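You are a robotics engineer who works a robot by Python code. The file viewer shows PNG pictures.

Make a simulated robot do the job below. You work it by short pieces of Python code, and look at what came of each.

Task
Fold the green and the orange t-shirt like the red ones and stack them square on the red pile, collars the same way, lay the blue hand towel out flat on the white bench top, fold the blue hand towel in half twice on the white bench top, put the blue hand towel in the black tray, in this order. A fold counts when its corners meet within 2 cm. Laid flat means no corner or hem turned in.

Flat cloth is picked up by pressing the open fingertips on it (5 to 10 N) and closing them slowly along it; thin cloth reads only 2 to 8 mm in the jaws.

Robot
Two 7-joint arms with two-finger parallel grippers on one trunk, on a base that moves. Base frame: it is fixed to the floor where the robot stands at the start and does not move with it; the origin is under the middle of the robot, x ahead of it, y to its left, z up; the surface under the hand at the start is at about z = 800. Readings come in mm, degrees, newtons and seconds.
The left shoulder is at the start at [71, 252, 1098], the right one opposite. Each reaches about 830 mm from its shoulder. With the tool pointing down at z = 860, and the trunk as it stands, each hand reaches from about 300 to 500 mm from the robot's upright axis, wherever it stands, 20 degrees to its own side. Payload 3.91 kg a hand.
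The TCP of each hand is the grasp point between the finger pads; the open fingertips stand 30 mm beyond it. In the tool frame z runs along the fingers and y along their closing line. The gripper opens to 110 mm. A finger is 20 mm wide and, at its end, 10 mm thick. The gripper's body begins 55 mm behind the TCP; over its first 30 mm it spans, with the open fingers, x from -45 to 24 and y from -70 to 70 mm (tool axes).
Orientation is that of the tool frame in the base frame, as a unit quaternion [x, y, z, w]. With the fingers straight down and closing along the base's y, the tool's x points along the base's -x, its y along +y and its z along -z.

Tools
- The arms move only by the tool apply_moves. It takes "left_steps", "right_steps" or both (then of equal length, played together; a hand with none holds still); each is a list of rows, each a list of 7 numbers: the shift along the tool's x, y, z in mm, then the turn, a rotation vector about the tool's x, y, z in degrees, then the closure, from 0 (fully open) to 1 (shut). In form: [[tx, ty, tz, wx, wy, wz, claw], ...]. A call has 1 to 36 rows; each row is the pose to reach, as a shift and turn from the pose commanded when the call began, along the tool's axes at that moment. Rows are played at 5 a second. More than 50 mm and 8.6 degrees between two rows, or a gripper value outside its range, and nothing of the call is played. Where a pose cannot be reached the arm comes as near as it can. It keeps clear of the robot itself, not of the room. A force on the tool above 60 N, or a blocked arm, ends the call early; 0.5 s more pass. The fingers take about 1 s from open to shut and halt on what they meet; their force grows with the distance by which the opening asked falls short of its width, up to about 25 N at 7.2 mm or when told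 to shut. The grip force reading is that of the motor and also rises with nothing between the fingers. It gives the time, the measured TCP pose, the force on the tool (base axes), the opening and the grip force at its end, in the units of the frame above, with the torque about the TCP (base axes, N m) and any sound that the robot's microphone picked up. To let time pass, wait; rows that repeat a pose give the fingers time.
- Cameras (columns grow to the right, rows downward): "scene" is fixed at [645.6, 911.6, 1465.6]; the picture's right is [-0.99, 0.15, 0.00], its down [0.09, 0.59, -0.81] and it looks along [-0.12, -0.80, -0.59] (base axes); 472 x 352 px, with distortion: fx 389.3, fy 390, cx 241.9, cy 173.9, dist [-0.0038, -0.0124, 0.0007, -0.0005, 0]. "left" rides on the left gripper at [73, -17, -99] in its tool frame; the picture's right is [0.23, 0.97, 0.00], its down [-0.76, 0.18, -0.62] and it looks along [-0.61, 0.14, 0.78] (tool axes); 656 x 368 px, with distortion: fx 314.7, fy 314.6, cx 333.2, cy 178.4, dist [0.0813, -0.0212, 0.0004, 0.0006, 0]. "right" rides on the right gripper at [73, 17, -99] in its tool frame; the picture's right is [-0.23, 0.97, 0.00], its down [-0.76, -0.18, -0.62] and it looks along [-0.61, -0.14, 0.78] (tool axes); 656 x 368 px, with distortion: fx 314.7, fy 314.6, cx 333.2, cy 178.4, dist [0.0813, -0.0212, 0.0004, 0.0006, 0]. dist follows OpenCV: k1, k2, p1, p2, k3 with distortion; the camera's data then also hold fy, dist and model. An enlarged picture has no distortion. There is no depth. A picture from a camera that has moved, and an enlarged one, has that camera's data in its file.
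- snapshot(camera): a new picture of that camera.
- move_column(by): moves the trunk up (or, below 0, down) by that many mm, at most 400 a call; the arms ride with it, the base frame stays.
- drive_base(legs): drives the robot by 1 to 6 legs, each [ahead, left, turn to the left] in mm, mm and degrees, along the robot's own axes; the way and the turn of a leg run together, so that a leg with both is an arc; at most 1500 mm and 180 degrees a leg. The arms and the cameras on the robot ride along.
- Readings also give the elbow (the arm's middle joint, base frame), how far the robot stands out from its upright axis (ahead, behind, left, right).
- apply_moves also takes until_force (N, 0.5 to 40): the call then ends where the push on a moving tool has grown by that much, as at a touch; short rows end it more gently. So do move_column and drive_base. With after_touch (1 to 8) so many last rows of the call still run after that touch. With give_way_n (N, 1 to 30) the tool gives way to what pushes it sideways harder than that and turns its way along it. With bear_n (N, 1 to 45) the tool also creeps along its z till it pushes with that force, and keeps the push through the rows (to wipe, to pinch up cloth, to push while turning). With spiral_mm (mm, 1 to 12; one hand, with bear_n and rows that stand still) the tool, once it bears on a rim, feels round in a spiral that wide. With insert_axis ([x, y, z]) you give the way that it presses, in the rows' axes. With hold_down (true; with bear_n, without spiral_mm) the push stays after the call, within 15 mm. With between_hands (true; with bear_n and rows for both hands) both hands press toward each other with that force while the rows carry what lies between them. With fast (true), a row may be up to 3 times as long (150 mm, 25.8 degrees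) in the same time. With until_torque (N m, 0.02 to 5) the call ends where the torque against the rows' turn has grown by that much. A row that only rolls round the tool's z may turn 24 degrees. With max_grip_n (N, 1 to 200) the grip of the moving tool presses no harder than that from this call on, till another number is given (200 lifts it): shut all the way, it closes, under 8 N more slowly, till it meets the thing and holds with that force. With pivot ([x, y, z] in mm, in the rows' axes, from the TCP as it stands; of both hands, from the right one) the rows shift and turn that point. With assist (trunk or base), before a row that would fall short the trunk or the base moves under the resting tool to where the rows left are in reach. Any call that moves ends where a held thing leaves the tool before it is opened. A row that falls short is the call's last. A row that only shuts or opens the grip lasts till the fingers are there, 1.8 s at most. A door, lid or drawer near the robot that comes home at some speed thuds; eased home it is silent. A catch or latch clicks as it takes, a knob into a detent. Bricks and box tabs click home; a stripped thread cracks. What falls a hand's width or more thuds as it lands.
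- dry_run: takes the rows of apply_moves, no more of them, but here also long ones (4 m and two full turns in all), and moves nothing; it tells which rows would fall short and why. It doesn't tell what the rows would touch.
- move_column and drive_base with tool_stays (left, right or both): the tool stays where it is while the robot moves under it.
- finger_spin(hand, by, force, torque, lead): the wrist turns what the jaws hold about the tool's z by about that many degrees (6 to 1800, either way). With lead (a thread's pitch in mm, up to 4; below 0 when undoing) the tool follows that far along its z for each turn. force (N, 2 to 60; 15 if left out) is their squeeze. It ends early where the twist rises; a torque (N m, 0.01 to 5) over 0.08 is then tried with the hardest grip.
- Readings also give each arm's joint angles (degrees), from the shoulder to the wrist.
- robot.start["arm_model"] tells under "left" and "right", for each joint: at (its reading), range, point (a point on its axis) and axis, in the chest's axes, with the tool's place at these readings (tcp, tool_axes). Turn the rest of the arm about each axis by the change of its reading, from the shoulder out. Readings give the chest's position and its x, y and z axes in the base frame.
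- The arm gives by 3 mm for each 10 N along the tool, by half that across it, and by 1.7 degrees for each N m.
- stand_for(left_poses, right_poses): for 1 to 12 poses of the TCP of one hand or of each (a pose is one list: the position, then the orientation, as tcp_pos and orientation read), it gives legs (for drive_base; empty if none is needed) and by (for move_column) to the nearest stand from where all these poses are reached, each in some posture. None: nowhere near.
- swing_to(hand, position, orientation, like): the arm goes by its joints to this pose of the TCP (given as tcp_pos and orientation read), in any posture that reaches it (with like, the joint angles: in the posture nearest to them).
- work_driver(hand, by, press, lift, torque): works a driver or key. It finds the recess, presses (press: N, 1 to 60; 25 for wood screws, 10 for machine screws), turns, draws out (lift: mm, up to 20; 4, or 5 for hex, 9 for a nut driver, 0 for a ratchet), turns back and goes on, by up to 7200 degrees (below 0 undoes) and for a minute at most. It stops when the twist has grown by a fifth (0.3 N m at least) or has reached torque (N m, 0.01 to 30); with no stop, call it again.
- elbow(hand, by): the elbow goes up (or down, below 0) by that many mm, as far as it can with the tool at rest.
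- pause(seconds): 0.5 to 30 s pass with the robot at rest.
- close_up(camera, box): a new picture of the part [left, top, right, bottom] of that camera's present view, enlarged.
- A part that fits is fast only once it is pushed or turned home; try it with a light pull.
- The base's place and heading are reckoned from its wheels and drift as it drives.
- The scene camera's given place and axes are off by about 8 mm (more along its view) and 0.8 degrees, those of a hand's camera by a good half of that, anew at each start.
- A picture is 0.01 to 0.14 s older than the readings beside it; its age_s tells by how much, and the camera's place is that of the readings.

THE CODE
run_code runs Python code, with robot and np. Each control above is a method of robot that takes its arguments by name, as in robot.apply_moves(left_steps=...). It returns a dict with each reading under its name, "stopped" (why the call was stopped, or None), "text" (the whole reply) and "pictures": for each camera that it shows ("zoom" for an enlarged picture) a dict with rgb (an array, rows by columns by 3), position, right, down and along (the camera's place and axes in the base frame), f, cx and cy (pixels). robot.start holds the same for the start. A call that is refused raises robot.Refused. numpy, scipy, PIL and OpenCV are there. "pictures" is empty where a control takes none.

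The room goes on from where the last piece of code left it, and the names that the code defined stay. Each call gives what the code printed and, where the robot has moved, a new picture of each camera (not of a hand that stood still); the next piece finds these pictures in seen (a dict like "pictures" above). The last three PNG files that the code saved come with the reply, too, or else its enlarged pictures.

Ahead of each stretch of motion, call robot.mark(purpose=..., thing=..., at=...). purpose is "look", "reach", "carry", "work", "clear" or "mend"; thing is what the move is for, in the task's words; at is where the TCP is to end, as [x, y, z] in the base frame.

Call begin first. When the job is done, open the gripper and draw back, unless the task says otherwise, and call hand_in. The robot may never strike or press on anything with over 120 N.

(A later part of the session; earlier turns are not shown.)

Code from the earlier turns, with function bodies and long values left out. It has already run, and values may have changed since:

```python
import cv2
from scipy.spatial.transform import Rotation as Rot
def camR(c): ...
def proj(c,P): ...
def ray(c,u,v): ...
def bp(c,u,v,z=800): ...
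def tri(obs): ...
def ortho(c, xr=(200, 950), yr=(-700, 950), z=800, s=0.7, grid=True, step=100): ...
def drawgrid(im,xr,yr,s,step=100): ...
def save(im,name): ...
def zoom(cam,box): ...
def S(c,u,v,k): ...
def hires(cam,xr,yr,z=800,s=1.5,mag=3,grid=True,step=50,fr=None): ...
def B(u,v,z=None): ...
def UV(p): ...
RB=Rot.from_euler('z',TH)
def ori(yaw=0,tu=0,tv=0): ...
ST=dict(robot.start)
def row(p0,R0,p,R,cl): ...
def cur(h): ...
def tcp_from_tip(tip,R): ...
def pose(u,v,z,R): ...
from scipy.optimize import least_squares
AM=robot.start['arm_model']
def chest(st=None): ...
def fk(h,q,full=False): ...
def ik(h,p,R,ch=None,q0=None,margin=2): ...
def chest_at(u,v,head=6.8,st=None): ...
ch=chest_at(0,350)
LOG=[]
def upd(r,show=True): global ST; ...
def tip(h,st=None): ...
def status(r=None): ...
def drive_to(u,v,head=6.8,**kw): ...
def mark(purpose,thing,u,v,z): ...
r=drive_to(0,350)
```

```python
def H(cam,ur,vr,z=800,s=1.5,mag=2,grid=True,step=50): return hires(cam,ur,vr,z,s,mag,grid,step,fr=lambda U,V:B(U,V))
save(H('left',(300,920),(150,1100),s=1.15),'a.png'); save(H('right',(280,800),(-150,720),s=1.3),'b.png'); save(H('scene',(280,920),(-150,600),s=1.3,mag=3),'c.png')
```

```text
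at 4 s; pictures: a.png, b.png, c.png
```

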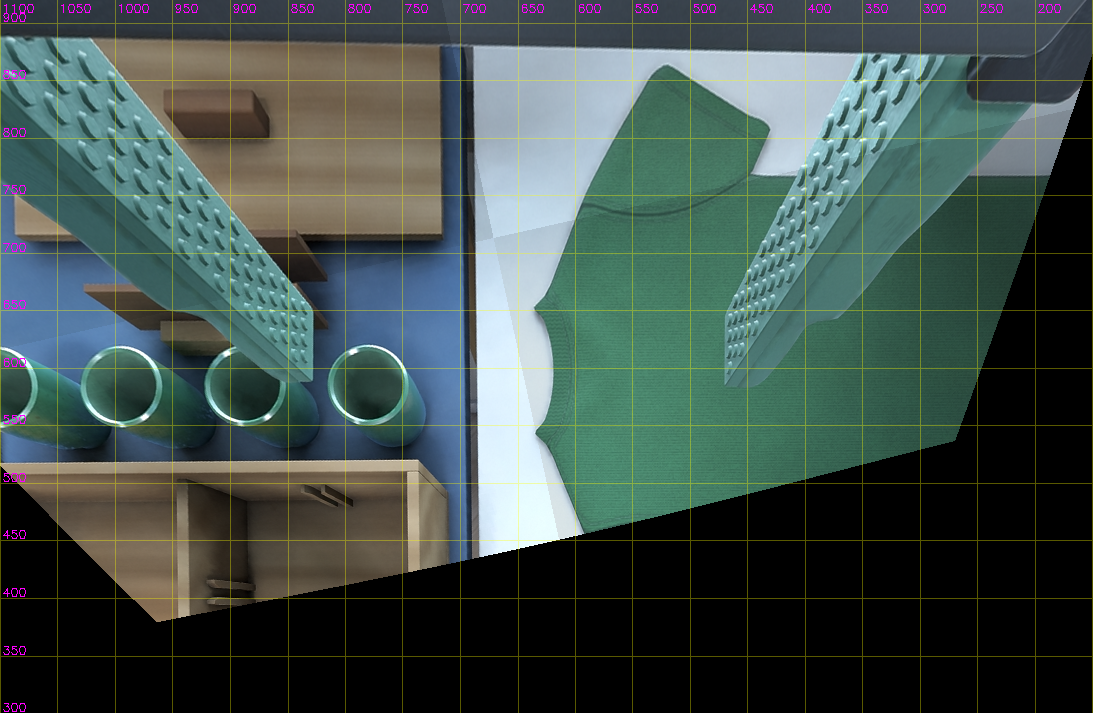

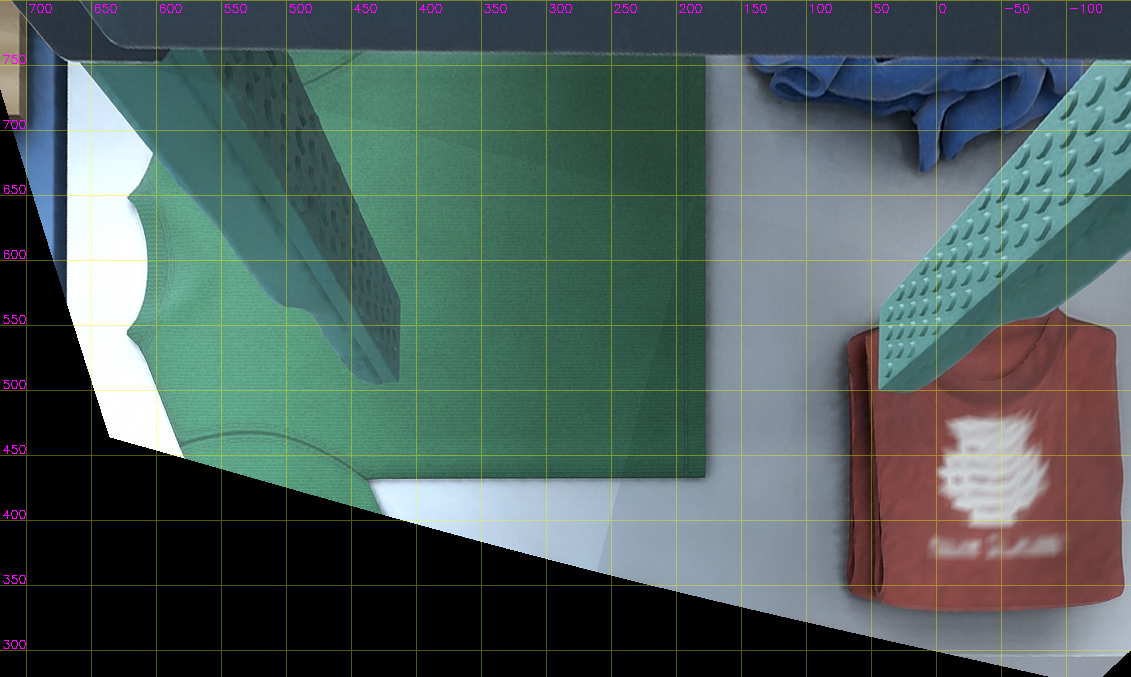

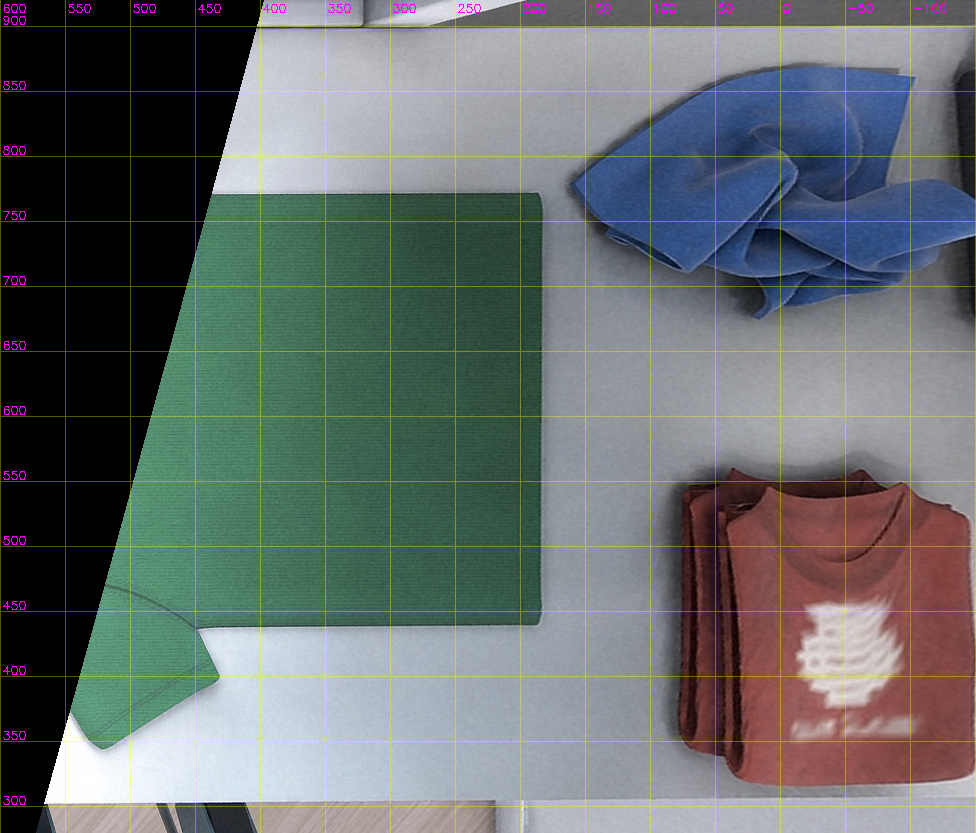

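```python
from scipy.spatial.transform import Slerp
from scipy.interpolate import PchipInterpolator
WCMD={'left':110.,'right':110.}
def K(u,v,z,R,w=None): return (np.array([u,v,z],float),R,w)
def now(h): return (tip(h),Rot.from_quat(ST[h+'_orientation']),WCMD[h])
def sample(keys,s):
    """keys: list of (tip,R,w) at equal... parameter given by ts; s in 0..1"""
    ts,ks=keys
    P=PchipInterpolator(ts,np.array([k[0] for k in ks]))(s) if len(ks)>2 else np.array([ks[0][0]+(ks[1][0]-ks[0][0])*a for a in s])
    Rs=Slerp(ts,Rot.concatenate([k[1] for k in ks]))(np.clip(s,0,1))
    ws=[]; 
    for k in ks: ws.append(k[2] if k[2] is not None else ws[-1])
    W=np.interp(s,ts,ws)
    return [(P[i],Rs[i],W[i]) for i in range(len(s))]
def tcp_of(k): return tcp_from_tip(B(*k[0]),k[1])
def plan(L=None,R=None,ts=None,step=40,ang=7.5,ease=0.5,nmin=1):
    hs={h:[now(h)]+list(k) for h,k in (('left',L),('right',R)) if k}
    n=len(next(iter(hs.values())))
    if ts is None:
        d=np.zeros(n-1)
        for ks in hs.values():
            for i in range(n-1):
                d[i]=max(d[i],np.linalg.norm(ks[i+1][0]-ks[i][0])/step,np.degrees((ks[i][1].inv()*ks[i+1][1]).magnitude())/ang,0.2)
        ts=np.r_[0,np.cumsum(d)]
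    ts=np.array(ts,float); ts/=ts[-1]
    for N in range(nmin,400):
        a=np.arange(1,N+1)/N; s=(1-ease)*a+ease*(1-np.cos(np.pi*a))/2
        out={h:sample((ts,ks),s) for h,ks in hs.items()}
        ok=True
        for h,rows in out.items():
            pr=hs[h][0]
            for k in rows:
                if np.linalg.norm(tcp_of(k)-tcp_of(pr))>step or np.degrees((pr[1].inv()*k[1]).magnitude())>ang: ok=False;break
                pr=k
            if not ok: break
        if ok: return out
def torows(out):
    d={}
    for h,ks in out.items():
        p0,R0=cur(h); d[h+'_steps']=[row(p0,R0,tcp_of(k),k[1],np.clip(1-k[2]/110,0,1)) for k in ks]
    return d
def check(out):
    n=len(next(iter(out.values())))
    idx=list(range(n)) if n<=36 else sorted(set(np.linspace(0,n-1,36).round().astype(int)))
    t=robot.dry_run(**torows({h:[k[i] for i in idx] for h,k in out.items()}))['text']
    return t
def play(out,show=True,chk=True,**kw):
    n=len(next(iter(out.values())))
    if chk:
        t=check(out)
        if 'every row is in reach' not in t: print('NOT PLAYED:',t); return None
    parts=int(np.ceil(n/36)); m=int(np.ceil(n/parts))
    for i in range(parts):
        o={h:k[i*m:(i+1)*m] for h,k in out.items()}
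        r=robot.apply_moves(**torows(o),**kw)
        for h,k in o.items(): WCMD[h]=float(k[-1][2])
        upd(r,show and (i==parts-1 or r.get('stopped')))
        if r.get('stopped'): break
    return r
def go(L=None,R=None,ts=None,step=40,ang=7.5,ease=0.5,nmin=1,**kw):
    return play(plan(L,R,ts,step,ang,ease,nmin),**kw)
mark('reach','green t-shirt: near sleeve and hem corner',360,510,865)
r=go(L=[K(360,510,835,ori(0,5),36)],R=[K(450,210,835,ori(0,25),36)],step=45)
```

```text
t 6.2 stopped None base [  2.4 349.6] 6.0 chest z 1107.3
  left tip [359.2 509.8 835.1] dir [0.08, 0.0, -1.0] w 35.6 gf 0.1 F [0.0, 0.2, 0.1] q [115.1, 46.0, -94.6, 139.0, -103.0, 87.7, -85.9]
  right tip [449.7 210.5 835. ] dir [0.42, -0.0, -0.91] w 35.6 gf 0.1 F [-0.2, -0.3, -0.1] q [117.2, 39.5, -100.2, 132.8, -124.7, 85.0, -83.9]
  > left joints allow a turn about the tool's z of: [90.0, -260.0]
  > right joints allow a turn about the tool's z of: [280.0, -110.0]
at 6 s; pictures: scene, right, left
```

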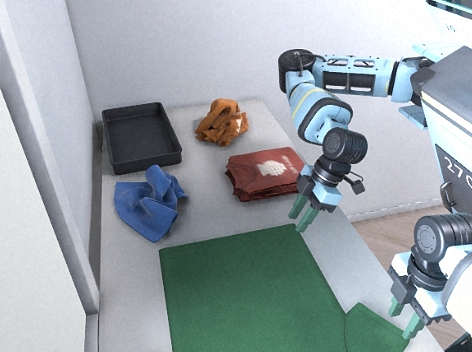

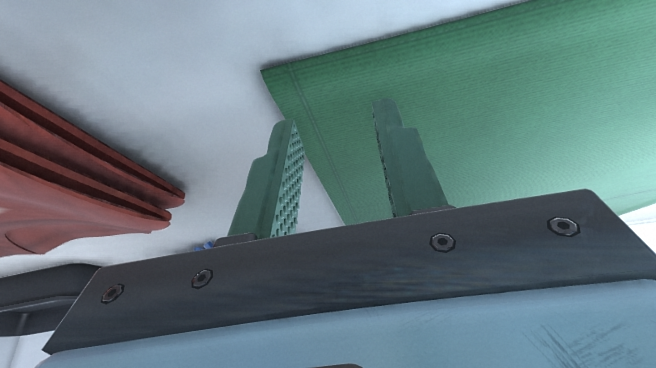

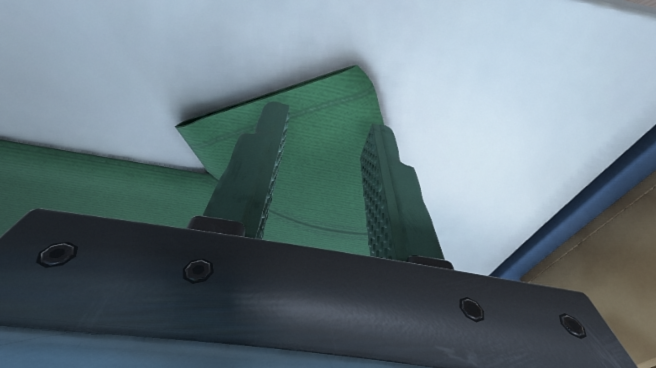

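```python
def foot(h,k):
    # fingertip end faces for a key (tip,R,w), in bench coords
    out=[]
    for sg in (-1,1):
        c=[B(*k[0])+k[1].apply([a,sg*(k[2]/2+b),0]) for a,b in ((-10,0),(10,0),(10,10),(-10,10))]
        out.append(np.array([UV(p) for p in c]))
    return out
def overlay(im,ur,vr,s,polys,col=(255,0,0)):
    for p in polys:
        q=np.array([[(vr[1]-a[1])*s,(ur[1]-a[0])*s] for a in p]).round().astype(np.int32); cv2.polylines(im,[q],True,col,1)
    return im
a=overlay(H('left',(300,480),(400,620),s=4,step=20),(300,480),(400,620),4,foot('left',now('left')))
b=overlay(H('right',(400,560),(120,320),s=4,step=20),(400,560),(120,320),4,foot('right',now('right')))
save(a,'a.png'); save(b,'b.png')
cR=robot.snapshot(camera='right')['pictures']['right']
print(UV(tri([(cR,260.5,70),(LOG[0]['pictures']['right'] if LOG[0]['pictures'] else seen['right'],285,74)])[0]) if LOG[0]['pictures'] else LOG[0]['pictures'])
```

```text
{}
at 6 s; pictures: a.png, b.png
```

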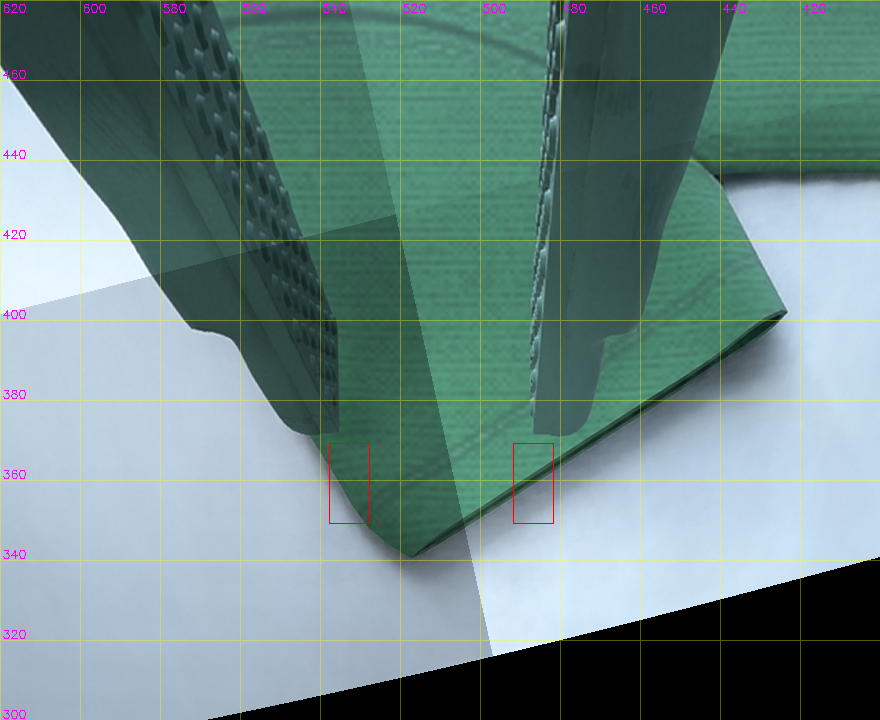

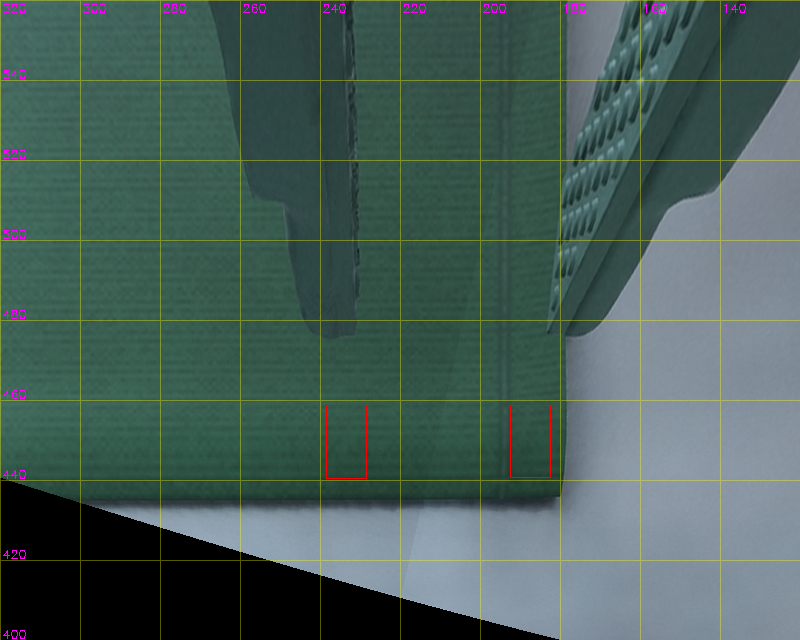

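```python
def pinch(hands,force=7,settle=4,dw=5,wend=0,hold=2,show=True,**kw):
    w0={h:WCMD[h] for h in hands}; n=int(np.ceil(max(w0.values())/dw))
    d={}
    for h in hands:
        ws=[w0[h]]*settle+list(np.linspace(w0[h],wend,n+1)[1:])+[wend]*hold
        d[h+'_steps']=[[0,0,0,0,0,0,float(1-w/110)] for w in ws]; WCMD[h]=float(wend)
    return upd(robot.apply_moves(bear_n=force,**d,**kw),show)
mark('reach','green t-shirt: near sleeve and hem corner',360,507,830)
r=go(L=[K(360,507,809,ori(0,5),36)],R=[K(446,208,811,ori(0,25),36)],step=12,until_force=4)
r=pinch(['left','right'],7,settle=5)
```

```text
t 7.7 stopped None base [  2.4 349.6] 6.0 chest z 1107.2
  left tip [360.1 507.3 808.6] dir [0.09, -0.0, -1.0] w 35.6 gf 0.1 F [0.0, 0.3, 0.1] q [111.7, 45.4, -96.9, 138.1, -108.6, 86.1, -85.5]
  right tip [446.6 207.8 811.4] dir [0.42, -0.0, -0.91] w 35.6 gf 0.0 F [-0.3, -0.1, -0.2] q [114.4, 39.7, -102.3, 132.4, -128.9, 83.8, -83.2]
  > left joints allow a turn about the tool's z of: [90.0, -270.0]
  > right joints allow a turn about the tool's z of: [290.0, -120.0]
t 12.8 stopped None base [  2.4 349.6] 6.0 chest z 1107.3
  left tip [361.6 507.4 805.2] dir [0.1, -0.0, -1.0] w 3.2 gf 24.7 F [-0.4, -0.8, 7.9] q [111.1, 45.5, -97.1, 137.8, -109.7, 85.9, -85.6]
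  right tip [450.5 208.  805.9] dir [0.43, 0.0, -0.9] w 2.8 gf 24.8 F [0.0, -0.6, 5.9] q [113.5, 39.7, -102.6, 131.7, -130.7, 83.1, -83.3]
  > left joints allow a turn about the tool's z of: [90.0, -270.0]
  > right joints allow a turn about the tool's z of: [300.0, -120.0]
at 13 s; pictures: scene, right, left
```

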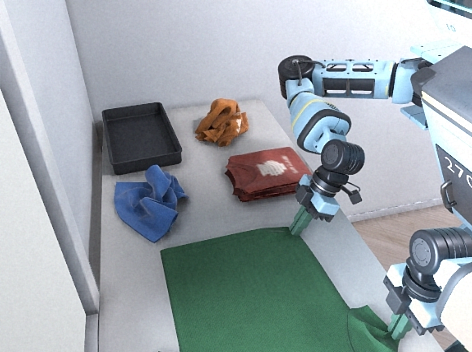

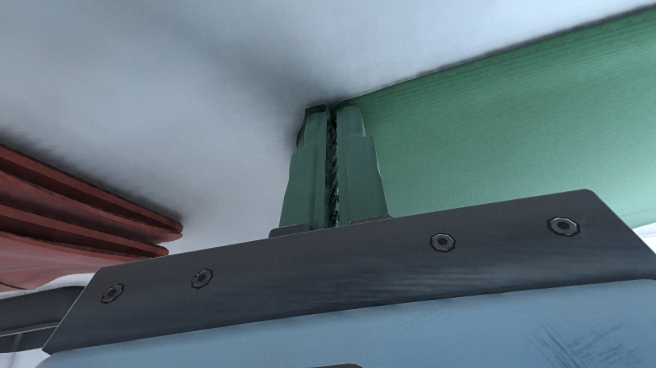

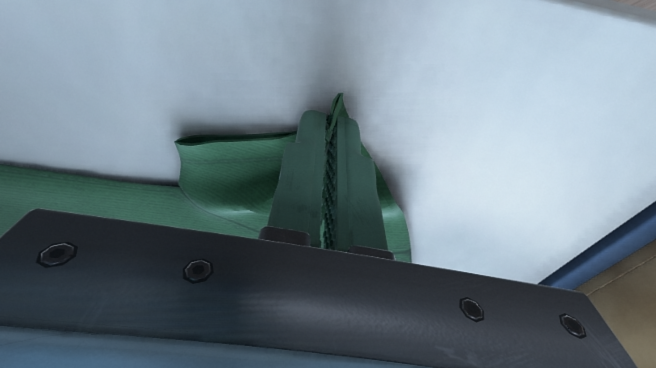

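```python
def arc(p0,p1,hgt,R0,R1,n=8,w=0):
    p0=np.array(p0,float); p1=np.array(p1,float); sl=Slerp([0,1],Rot.concatenate([R0,R1])); ks=[]
    for i in range(1,n+1):
        ph=np.pi*i/n; a=(1-np.cos(ph))/2; p=p0+(p1-p0)*a; p[2]+=hgt*np.sin(ph)
        ks.append((p,sl(i/n),w))
    return ks
mark('work','green t-shirt: fold the near side in',640,510,850)
L=arc(tip('left'),(638,510,822),100,now('left')[1],ori(0,-10))
R_=arc(tip('right'),(557,204,820),42,now('right')[1],ori(0,-25))
r=go(L=L,R=R_,ts=np.arange(9),step=24,ease=0.3)
```

```text
t 17.7 stopped None base [  2.4 349.6] 6.0 chest z 1107.1
  left tip [637.5 509.6 818.9] dir [-0.17, 0.0, -0.98] w 3.2 gf 25.5 F [-0.8, -1.7, 1.3] q [114.3, 15.4, -90.7, 49.2, -87.2, 93.2, -145.8]
  right tip [556.3 204.3 816.1] dir [-0.43, 0.0, -0.9] w 2.8 gf 25.5 F [0.1, 1.8, 1.0] q [113.1, 15.9, -92.7, 56.2, -76.6, 101.9, -139.3]
  > left joints allow a turn about the tool's z of: [20.0, -320.0]
  > right joints allow a turn about the tool's z of: [320.0, -30.0]
at 18 s; pictures: scene, right, left
```

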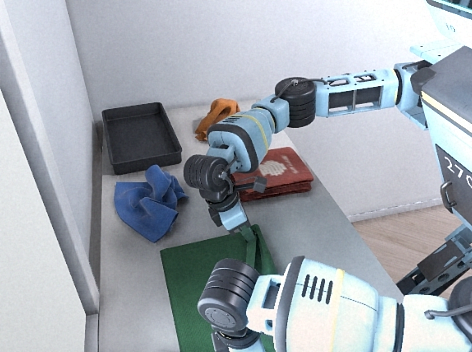

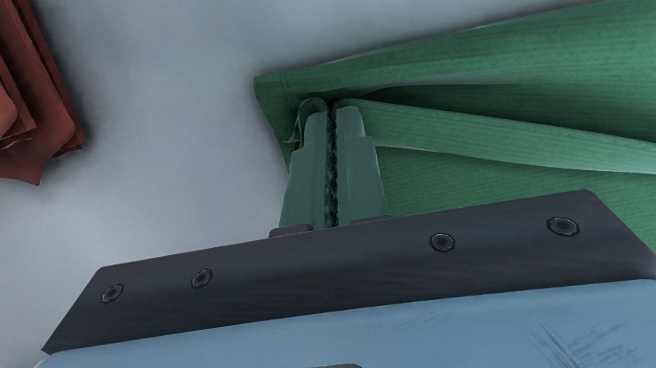

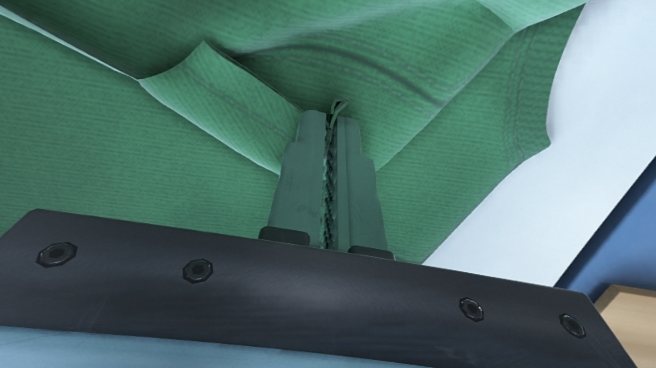

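```python
save(H('left',(460,760),(330,700),z=806,s=2.5,step=20,mag=1),'a.png'); save(H('right',(460,700),(120,420),z=806,s=3,step=20,mag=1),'b.png')
zc=zoom('scene',[190,200,310,290]); save(cv2.resize(zc['rgb'],None,fx=2,fy=2,interpolation=cv2.INTER_CUBIC),'c.png')
```

```text
at 18 s; pictures: a.png, b.png, c.png
```

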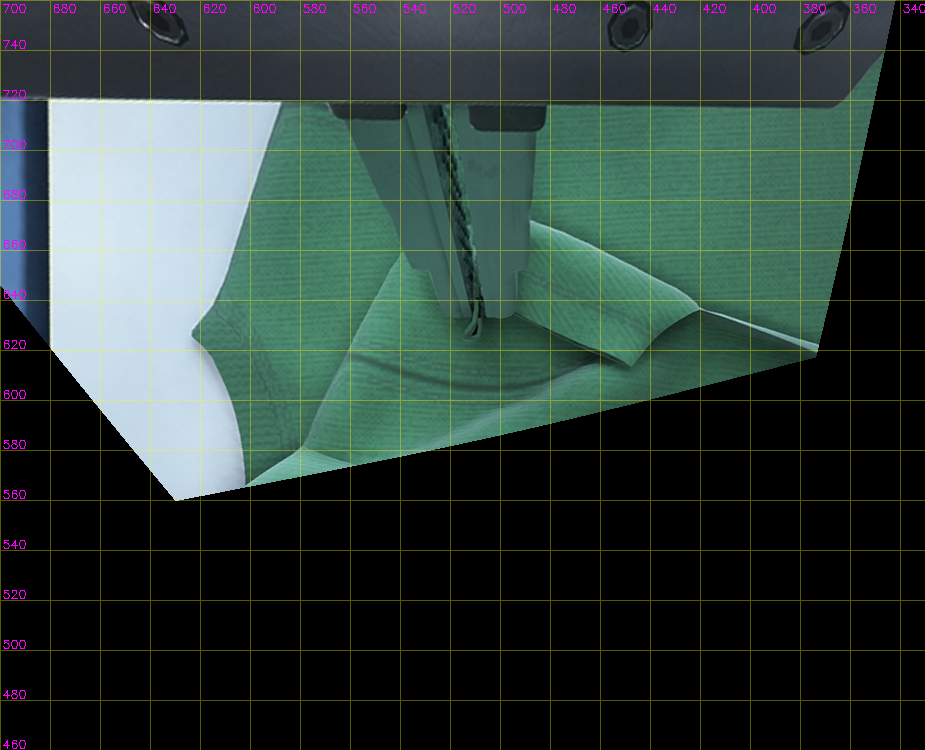

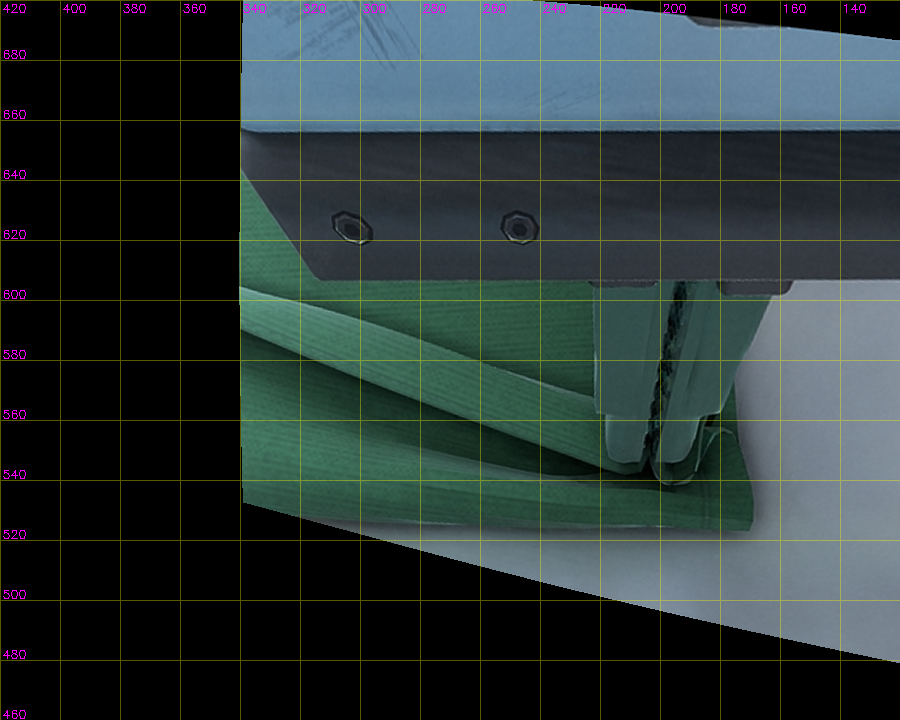

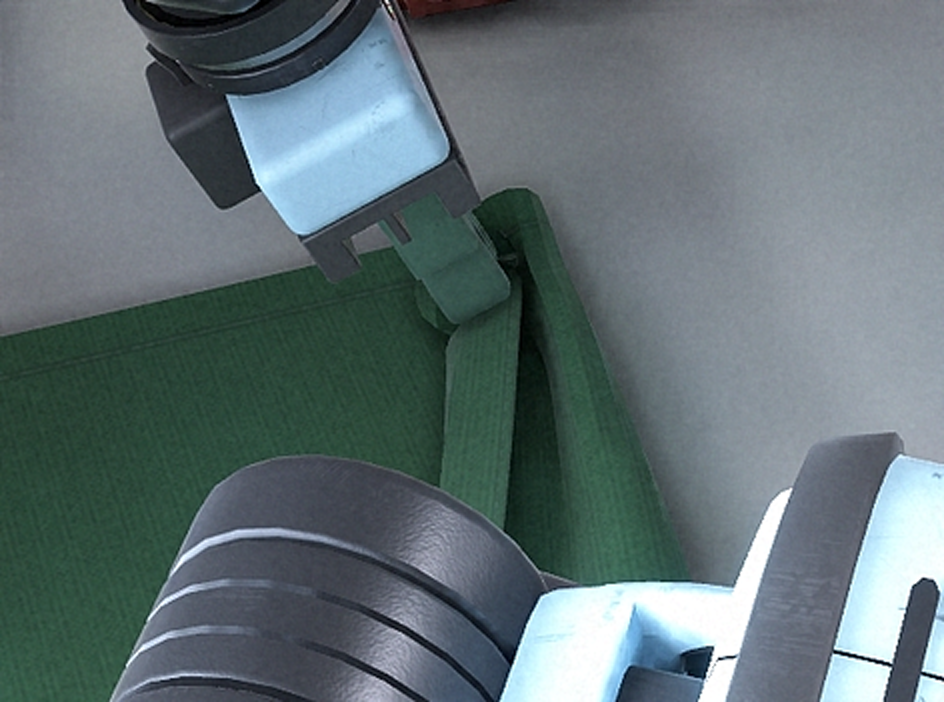

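```python
zc=zoom('scene',[140,230,200,275]); 
g=zc['rgb'].astype(int); m=((g[...,1]-g[...,0])>18)&((g[...,1]-g[...,2])>8)
ys,xs=np.nonzero(m); i=np.argmin(xs+ys); print('far hem corner',UV(bp(zc,xs[i],ys[i],802)))
mark('mend','green t-shirt: set the near fold line',575,505,880)
r=go(L=[K(615,508,845,ori(0,-18),0),K(572,505,852,ori(0,-28),0)],R=[K(548,204,828,ori(0,-27),0),K(534,203,832,ori(0,-30),0)],step=16)
save(H('left',(420,760),(330,700),z=806,s=2.5,step=20,mag=1),'a.png'); save(H('right',(440,700),(120,420),z=806,s=3,step=20,mag=1),'b.png')
```

```text
far hem corner [767.7 191.1 802. ]
t 19.1 stopped None base [  2.4 349.6] 6.0 chest z 1107.1
  left tip [572.4 505.  851.6] dir [-0.47, -0.0, -0.88] w 3.2 gf 25.3 F [0.1, -0.5, -0.1] q [114.4, 15.0, -88.3, 48.9, -77.5, 109.7, -142.4]
  right tip [534.6 202.8 831.6] dir [-0.5, -0.01, -0.87] w 2.8 gf 25.1 F [0.1, 0.5, -0.1] q [113.4, 17.3, -91.9, 59.3, -73.4, 106.1, -136.7]
  > left joints allow a turn about the tool's z of: [30.0, -320.0]
  > right joints allow a turn about the tool's z of: [320.0, -30.0]
at 19 s; pictures: scene, right, left, a.png, b.png
```

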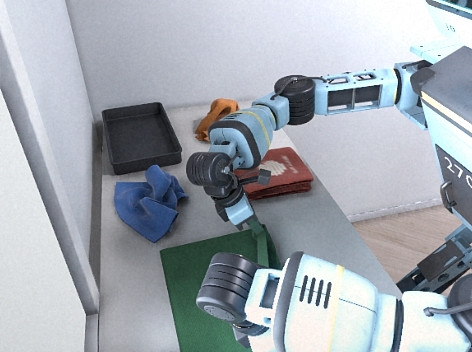

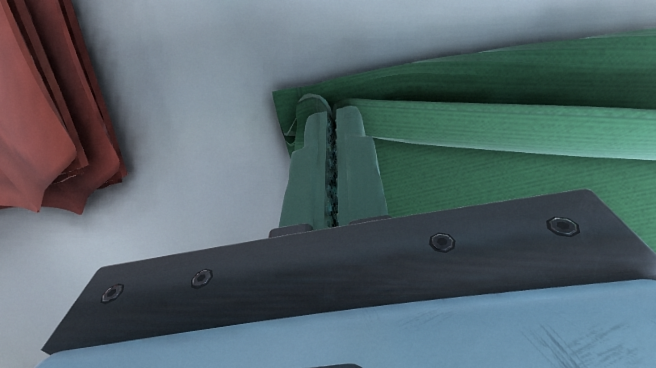

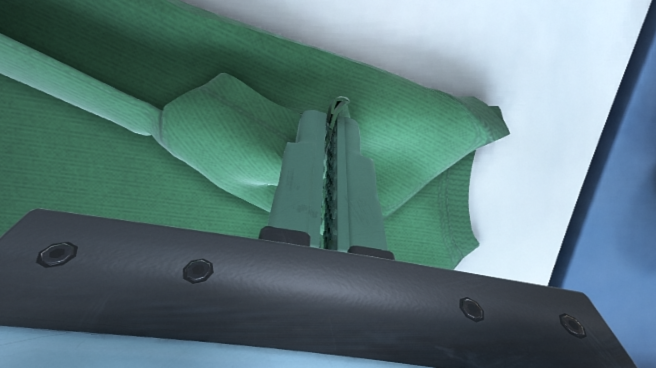

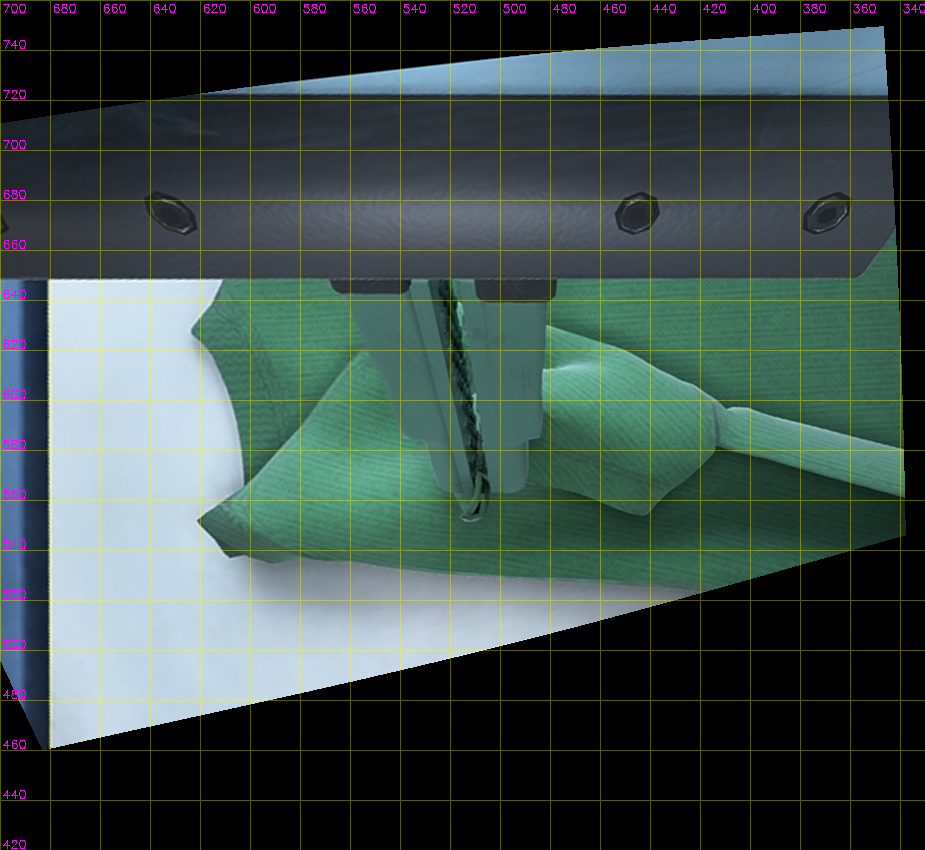

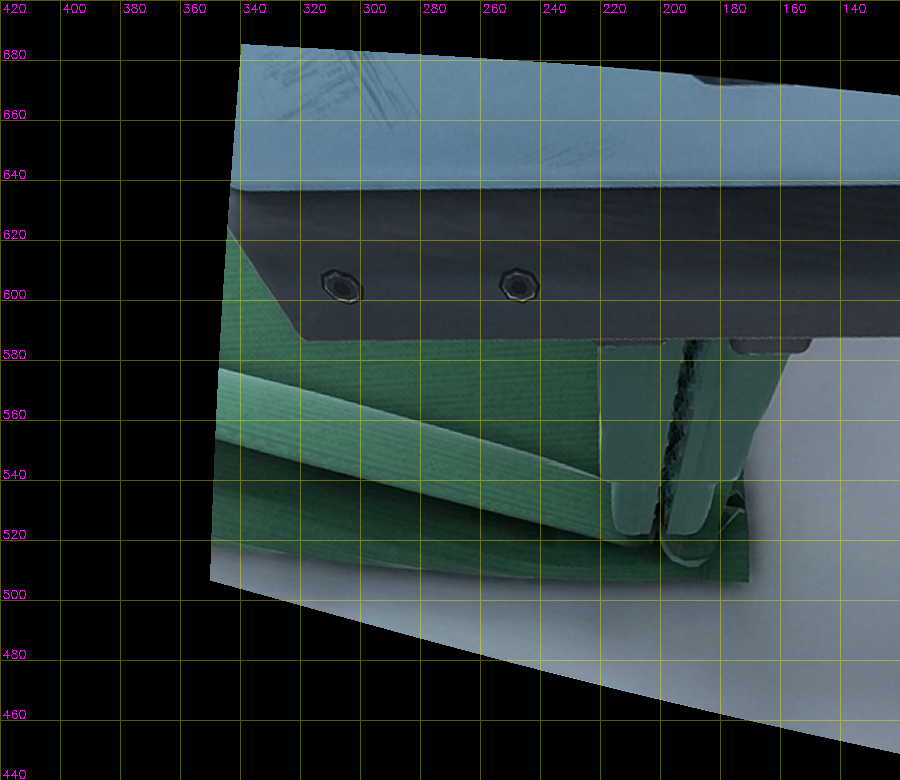

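```python
mark('mend','green t-shirt: set the near fold line',485,503,965)
r=go(L=[K(545,504,900,ori(0,-22),0),K(480,503,935,ori(0,-15),0)],R=[K(528,212,840,ori(0,-28),0),K(518,221,845,ori(0,-25),0)],step=18)
save(H('left',(380,760),(330,700),z=806,s=2.3,step=20,mag=1),'a.png')
```

```text
t 21.7 stopped None base [  2.4 349.6] 6.0 chest z 1107.5
  left tip [479.9 503.7 934.6] dir [-0.26, -0.0, -0.96] w 3.2 gf 25.2 F [0.4, -0.1, -0.2] q [123.9, 34.6, -87.0, 96.5, -72.2, 101.4, -115.2]
  right tip [518.3 219.8 844.8] dir [-0.43, 0.0, -0.9] w 2.8 gf 24.7 F [0.1, 0.0, 0.0] q [115.6, 20.8, -92.4, 71.4, -73.0, 100.9, -128.9]
  > left joints allow a turn about the tool's z of: [60.0, -310.0]
  > right joints allow a turn about the tool's z of: [320.0, -40.0]
at 22 s; pictures: scene, right, left, a.png
```

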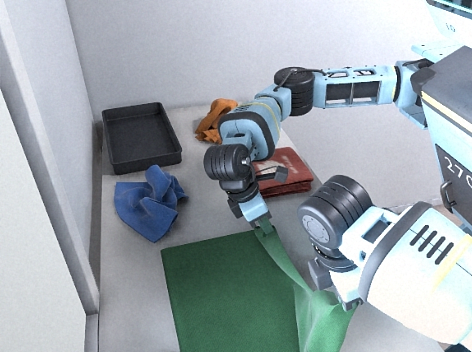

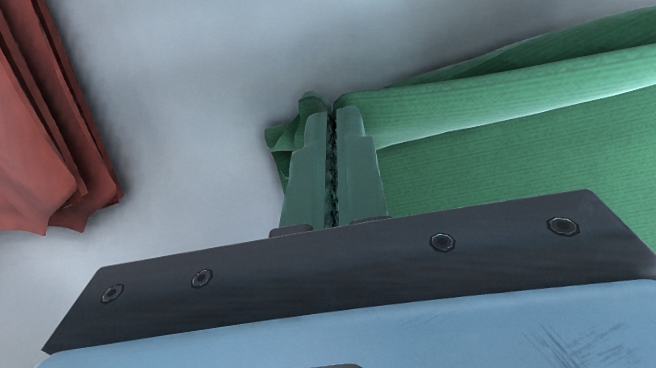

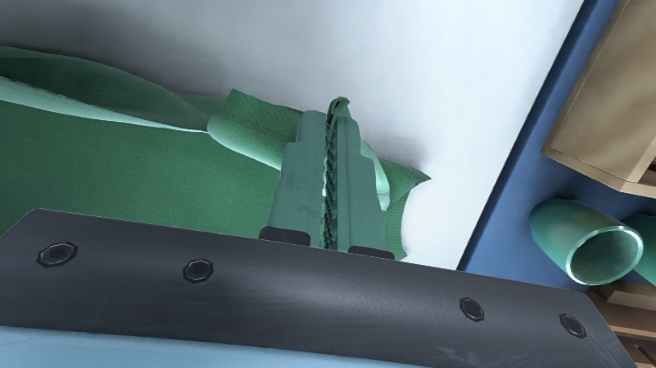

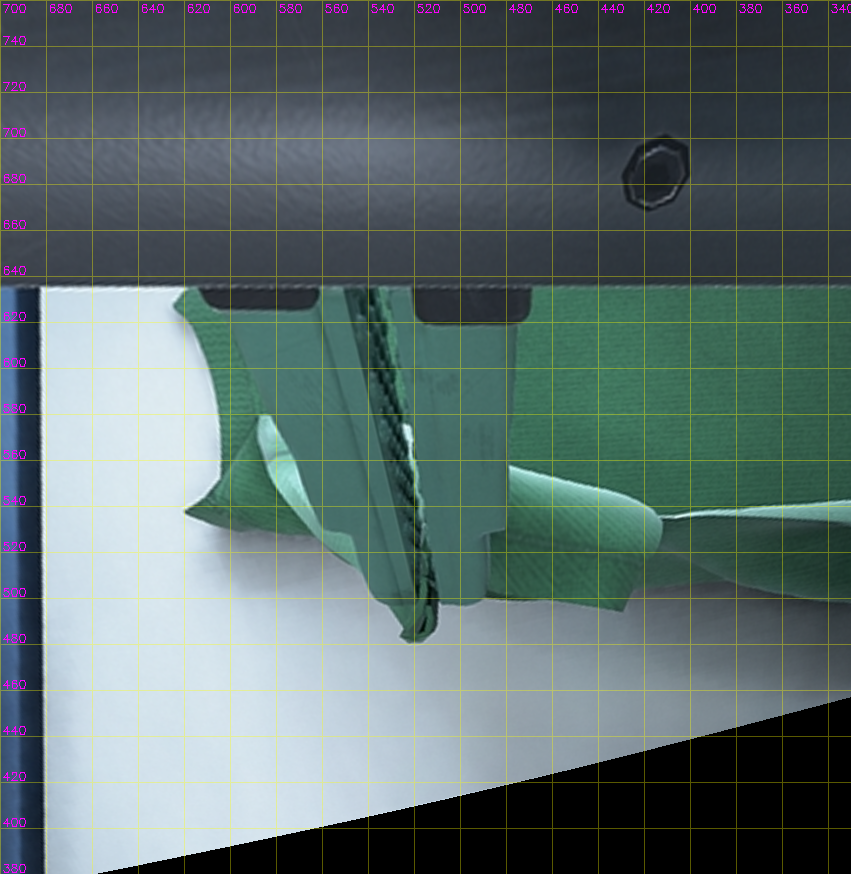

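```python
def Z(cam,box,k=2,name='c.png'):
    zc=zoom(cam,box); save(cv2.resize(zc['rgb'],None,fx=k,fy=k,interpolation=cv2.INTER_CUBIC),name); return zc
za=Z('scene',[225,205,400,352],2,'a.png'); zb=Z('left',[140,50,480,260],1.5,'b.png'); zc=Z('right',[230,0,656,240],1.5,'c.png')
```

```text
at 22 s; pictures: a.png, b.png, c.png
```

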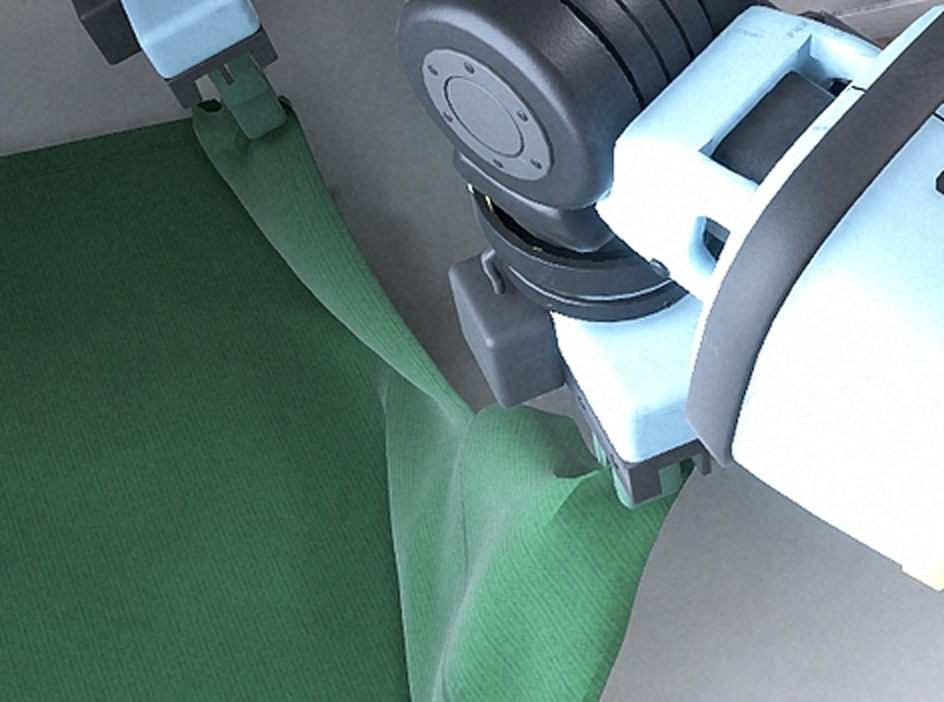

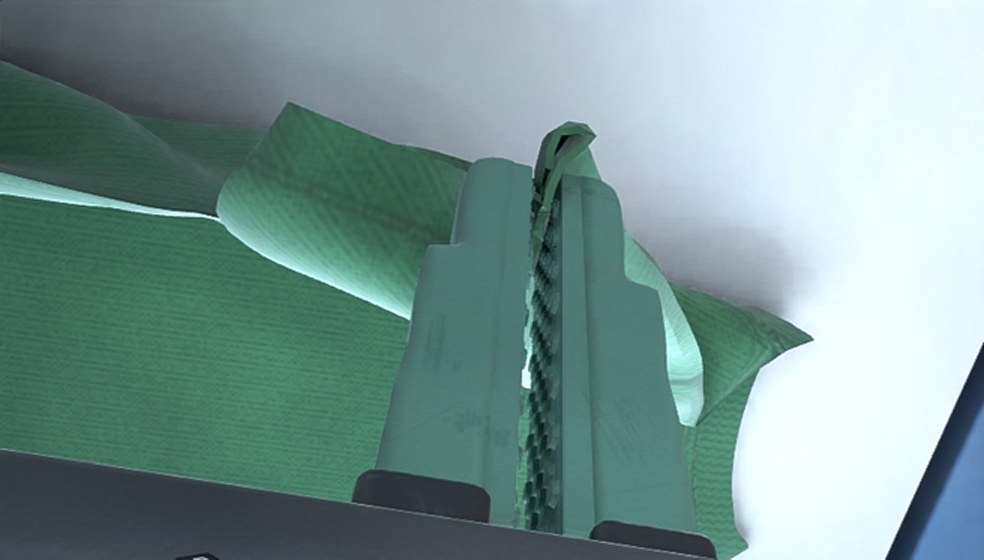

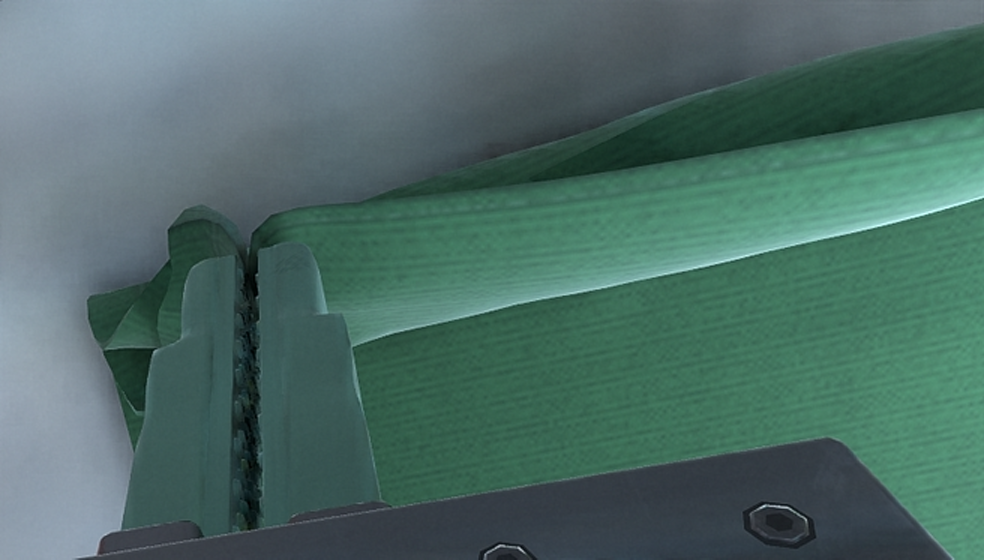

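```python
mark('mend','green t-shirt: lay the near side flat again',338,507,840)
r=go(L=[K(410,506,900,ori(0,-12),0),K(355,507,845,ori(0,-6),0),K(336,507,812,ori(0,-3),0)],
     R=[K(478,218,845,ori(0,-10),0),K(440,214,828,ori(0,10),0),K(426,212,814,ori(0,20),0)],step=22)
```

```text
t 24.8 stopped None base [  2.4 349.6] 6.0 chest z 1107.8
  left tip [336.5 507.2 811.9] dir [-0.05, -0.0, -1.0] w 3.2 gf 24.7 F [0.4, -0.1, 0.3] q [113.2, 45.3, -97.6, 137.0, -99.6, 84.9, -87.2]
  right tip [426.1 212.8 813.7] dir [0.34, 0.0, -0.94] w 2.8 gf 25.2 F [-0.4, 0.2, 0.2] q [115.5, 39.0, -101.8, 133.2, -122.7, 83.8, -82.5]
  > left joints allow a turn about the tool's z of: [80.0, -260.0]
  > right joints allow a turn about the tool's z of: [280.0, -110.0]
at 25 s; pictures: scene, right, left
```

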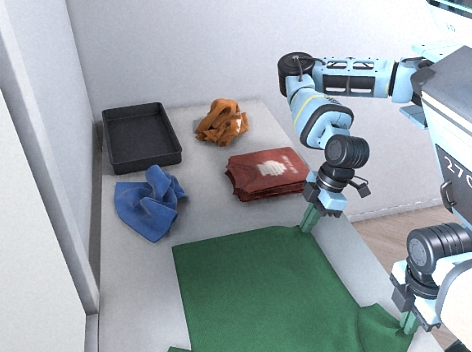

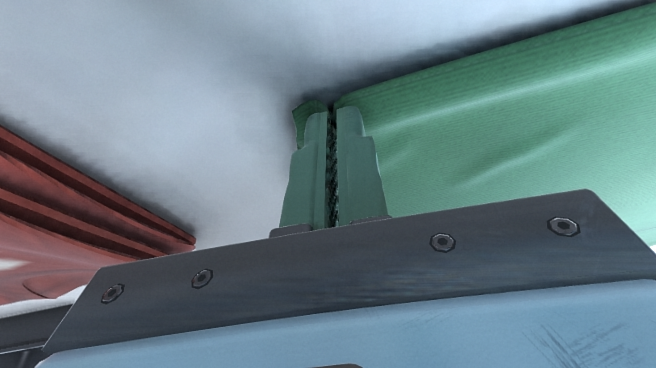

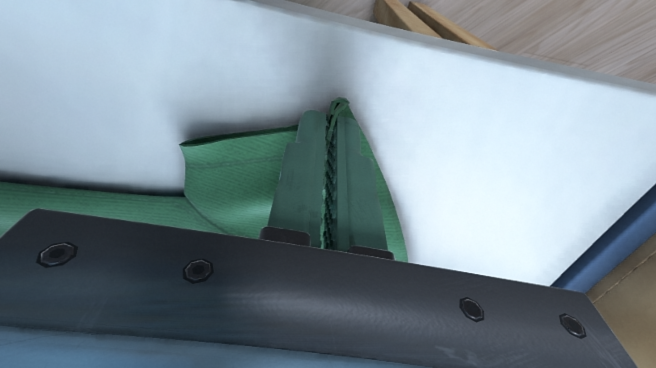

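```python
mark('mend','green t-shirt: regrip the near side',336,512,865)
l=now('left'); rr=now('right')
o=plan(L=[K(*l[0],l[1],18),K(*l[0],l[1],36)],R=[K(*rr[0],rr[1],18),K(*rr[0],rr[1],36)],ts=[0,1,2],nmin=2,ease=0)
r=play(o,show=False)
r=go(L=[K(337,508,835,ori(12,-2),36),K(337,512,840,ori(90,0),36)],R=[K(426,211,837,ori(-12,15),36),K(425,205,840,ori(-90,0),36)],ang=8.3,ease=0.2)
a=overlay(H('left',(270,480),(400,640),s=3.5,step=20,mag=1,z=803),(270,480),(400,640),3.5,foot('left',now('left')))
b=overlay(H('right',(360,560),(100,320),s=3.5,step=20,mag=1,z=803),(360,560),(100,320),3.5,foot('right',now('right')))
save(a,'a.png'); save(b,'b.png'); save(H('scene',(280,920),(100,600),s=1.3,mag=3,z=803),'c.png')
```

```text
t 28.9 stopped None base [  2.4 349.6] 6.0 chest z 1107.3
  left tip [337.5 512.2 839.9] dir [0.0, 0.0, -1.0] w 36.0 gf 0.2 F [0.2, -0.1, 0.0] q [113.7, 46.5, -92.1, 140.1, -97.9, 89.4, 4.4]
  right tip [425.3 204.9 840.4] dir [-0.0, -0.0, -1.0] w 35.6 gf 0.1 F [-0.1, -0.2, 0.2] q [111.7, 39.1, -87.4, 120.5, -96.8, 91.2, -9.7]
  > left joints allow a turn about the tool's z of: [170.0, -170.0]
  > right joints allow a turn about the tool's z of: [180.0, -160.0]
at 29 s; pictures: scene, right, left, a.png, b.png, c.png
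```

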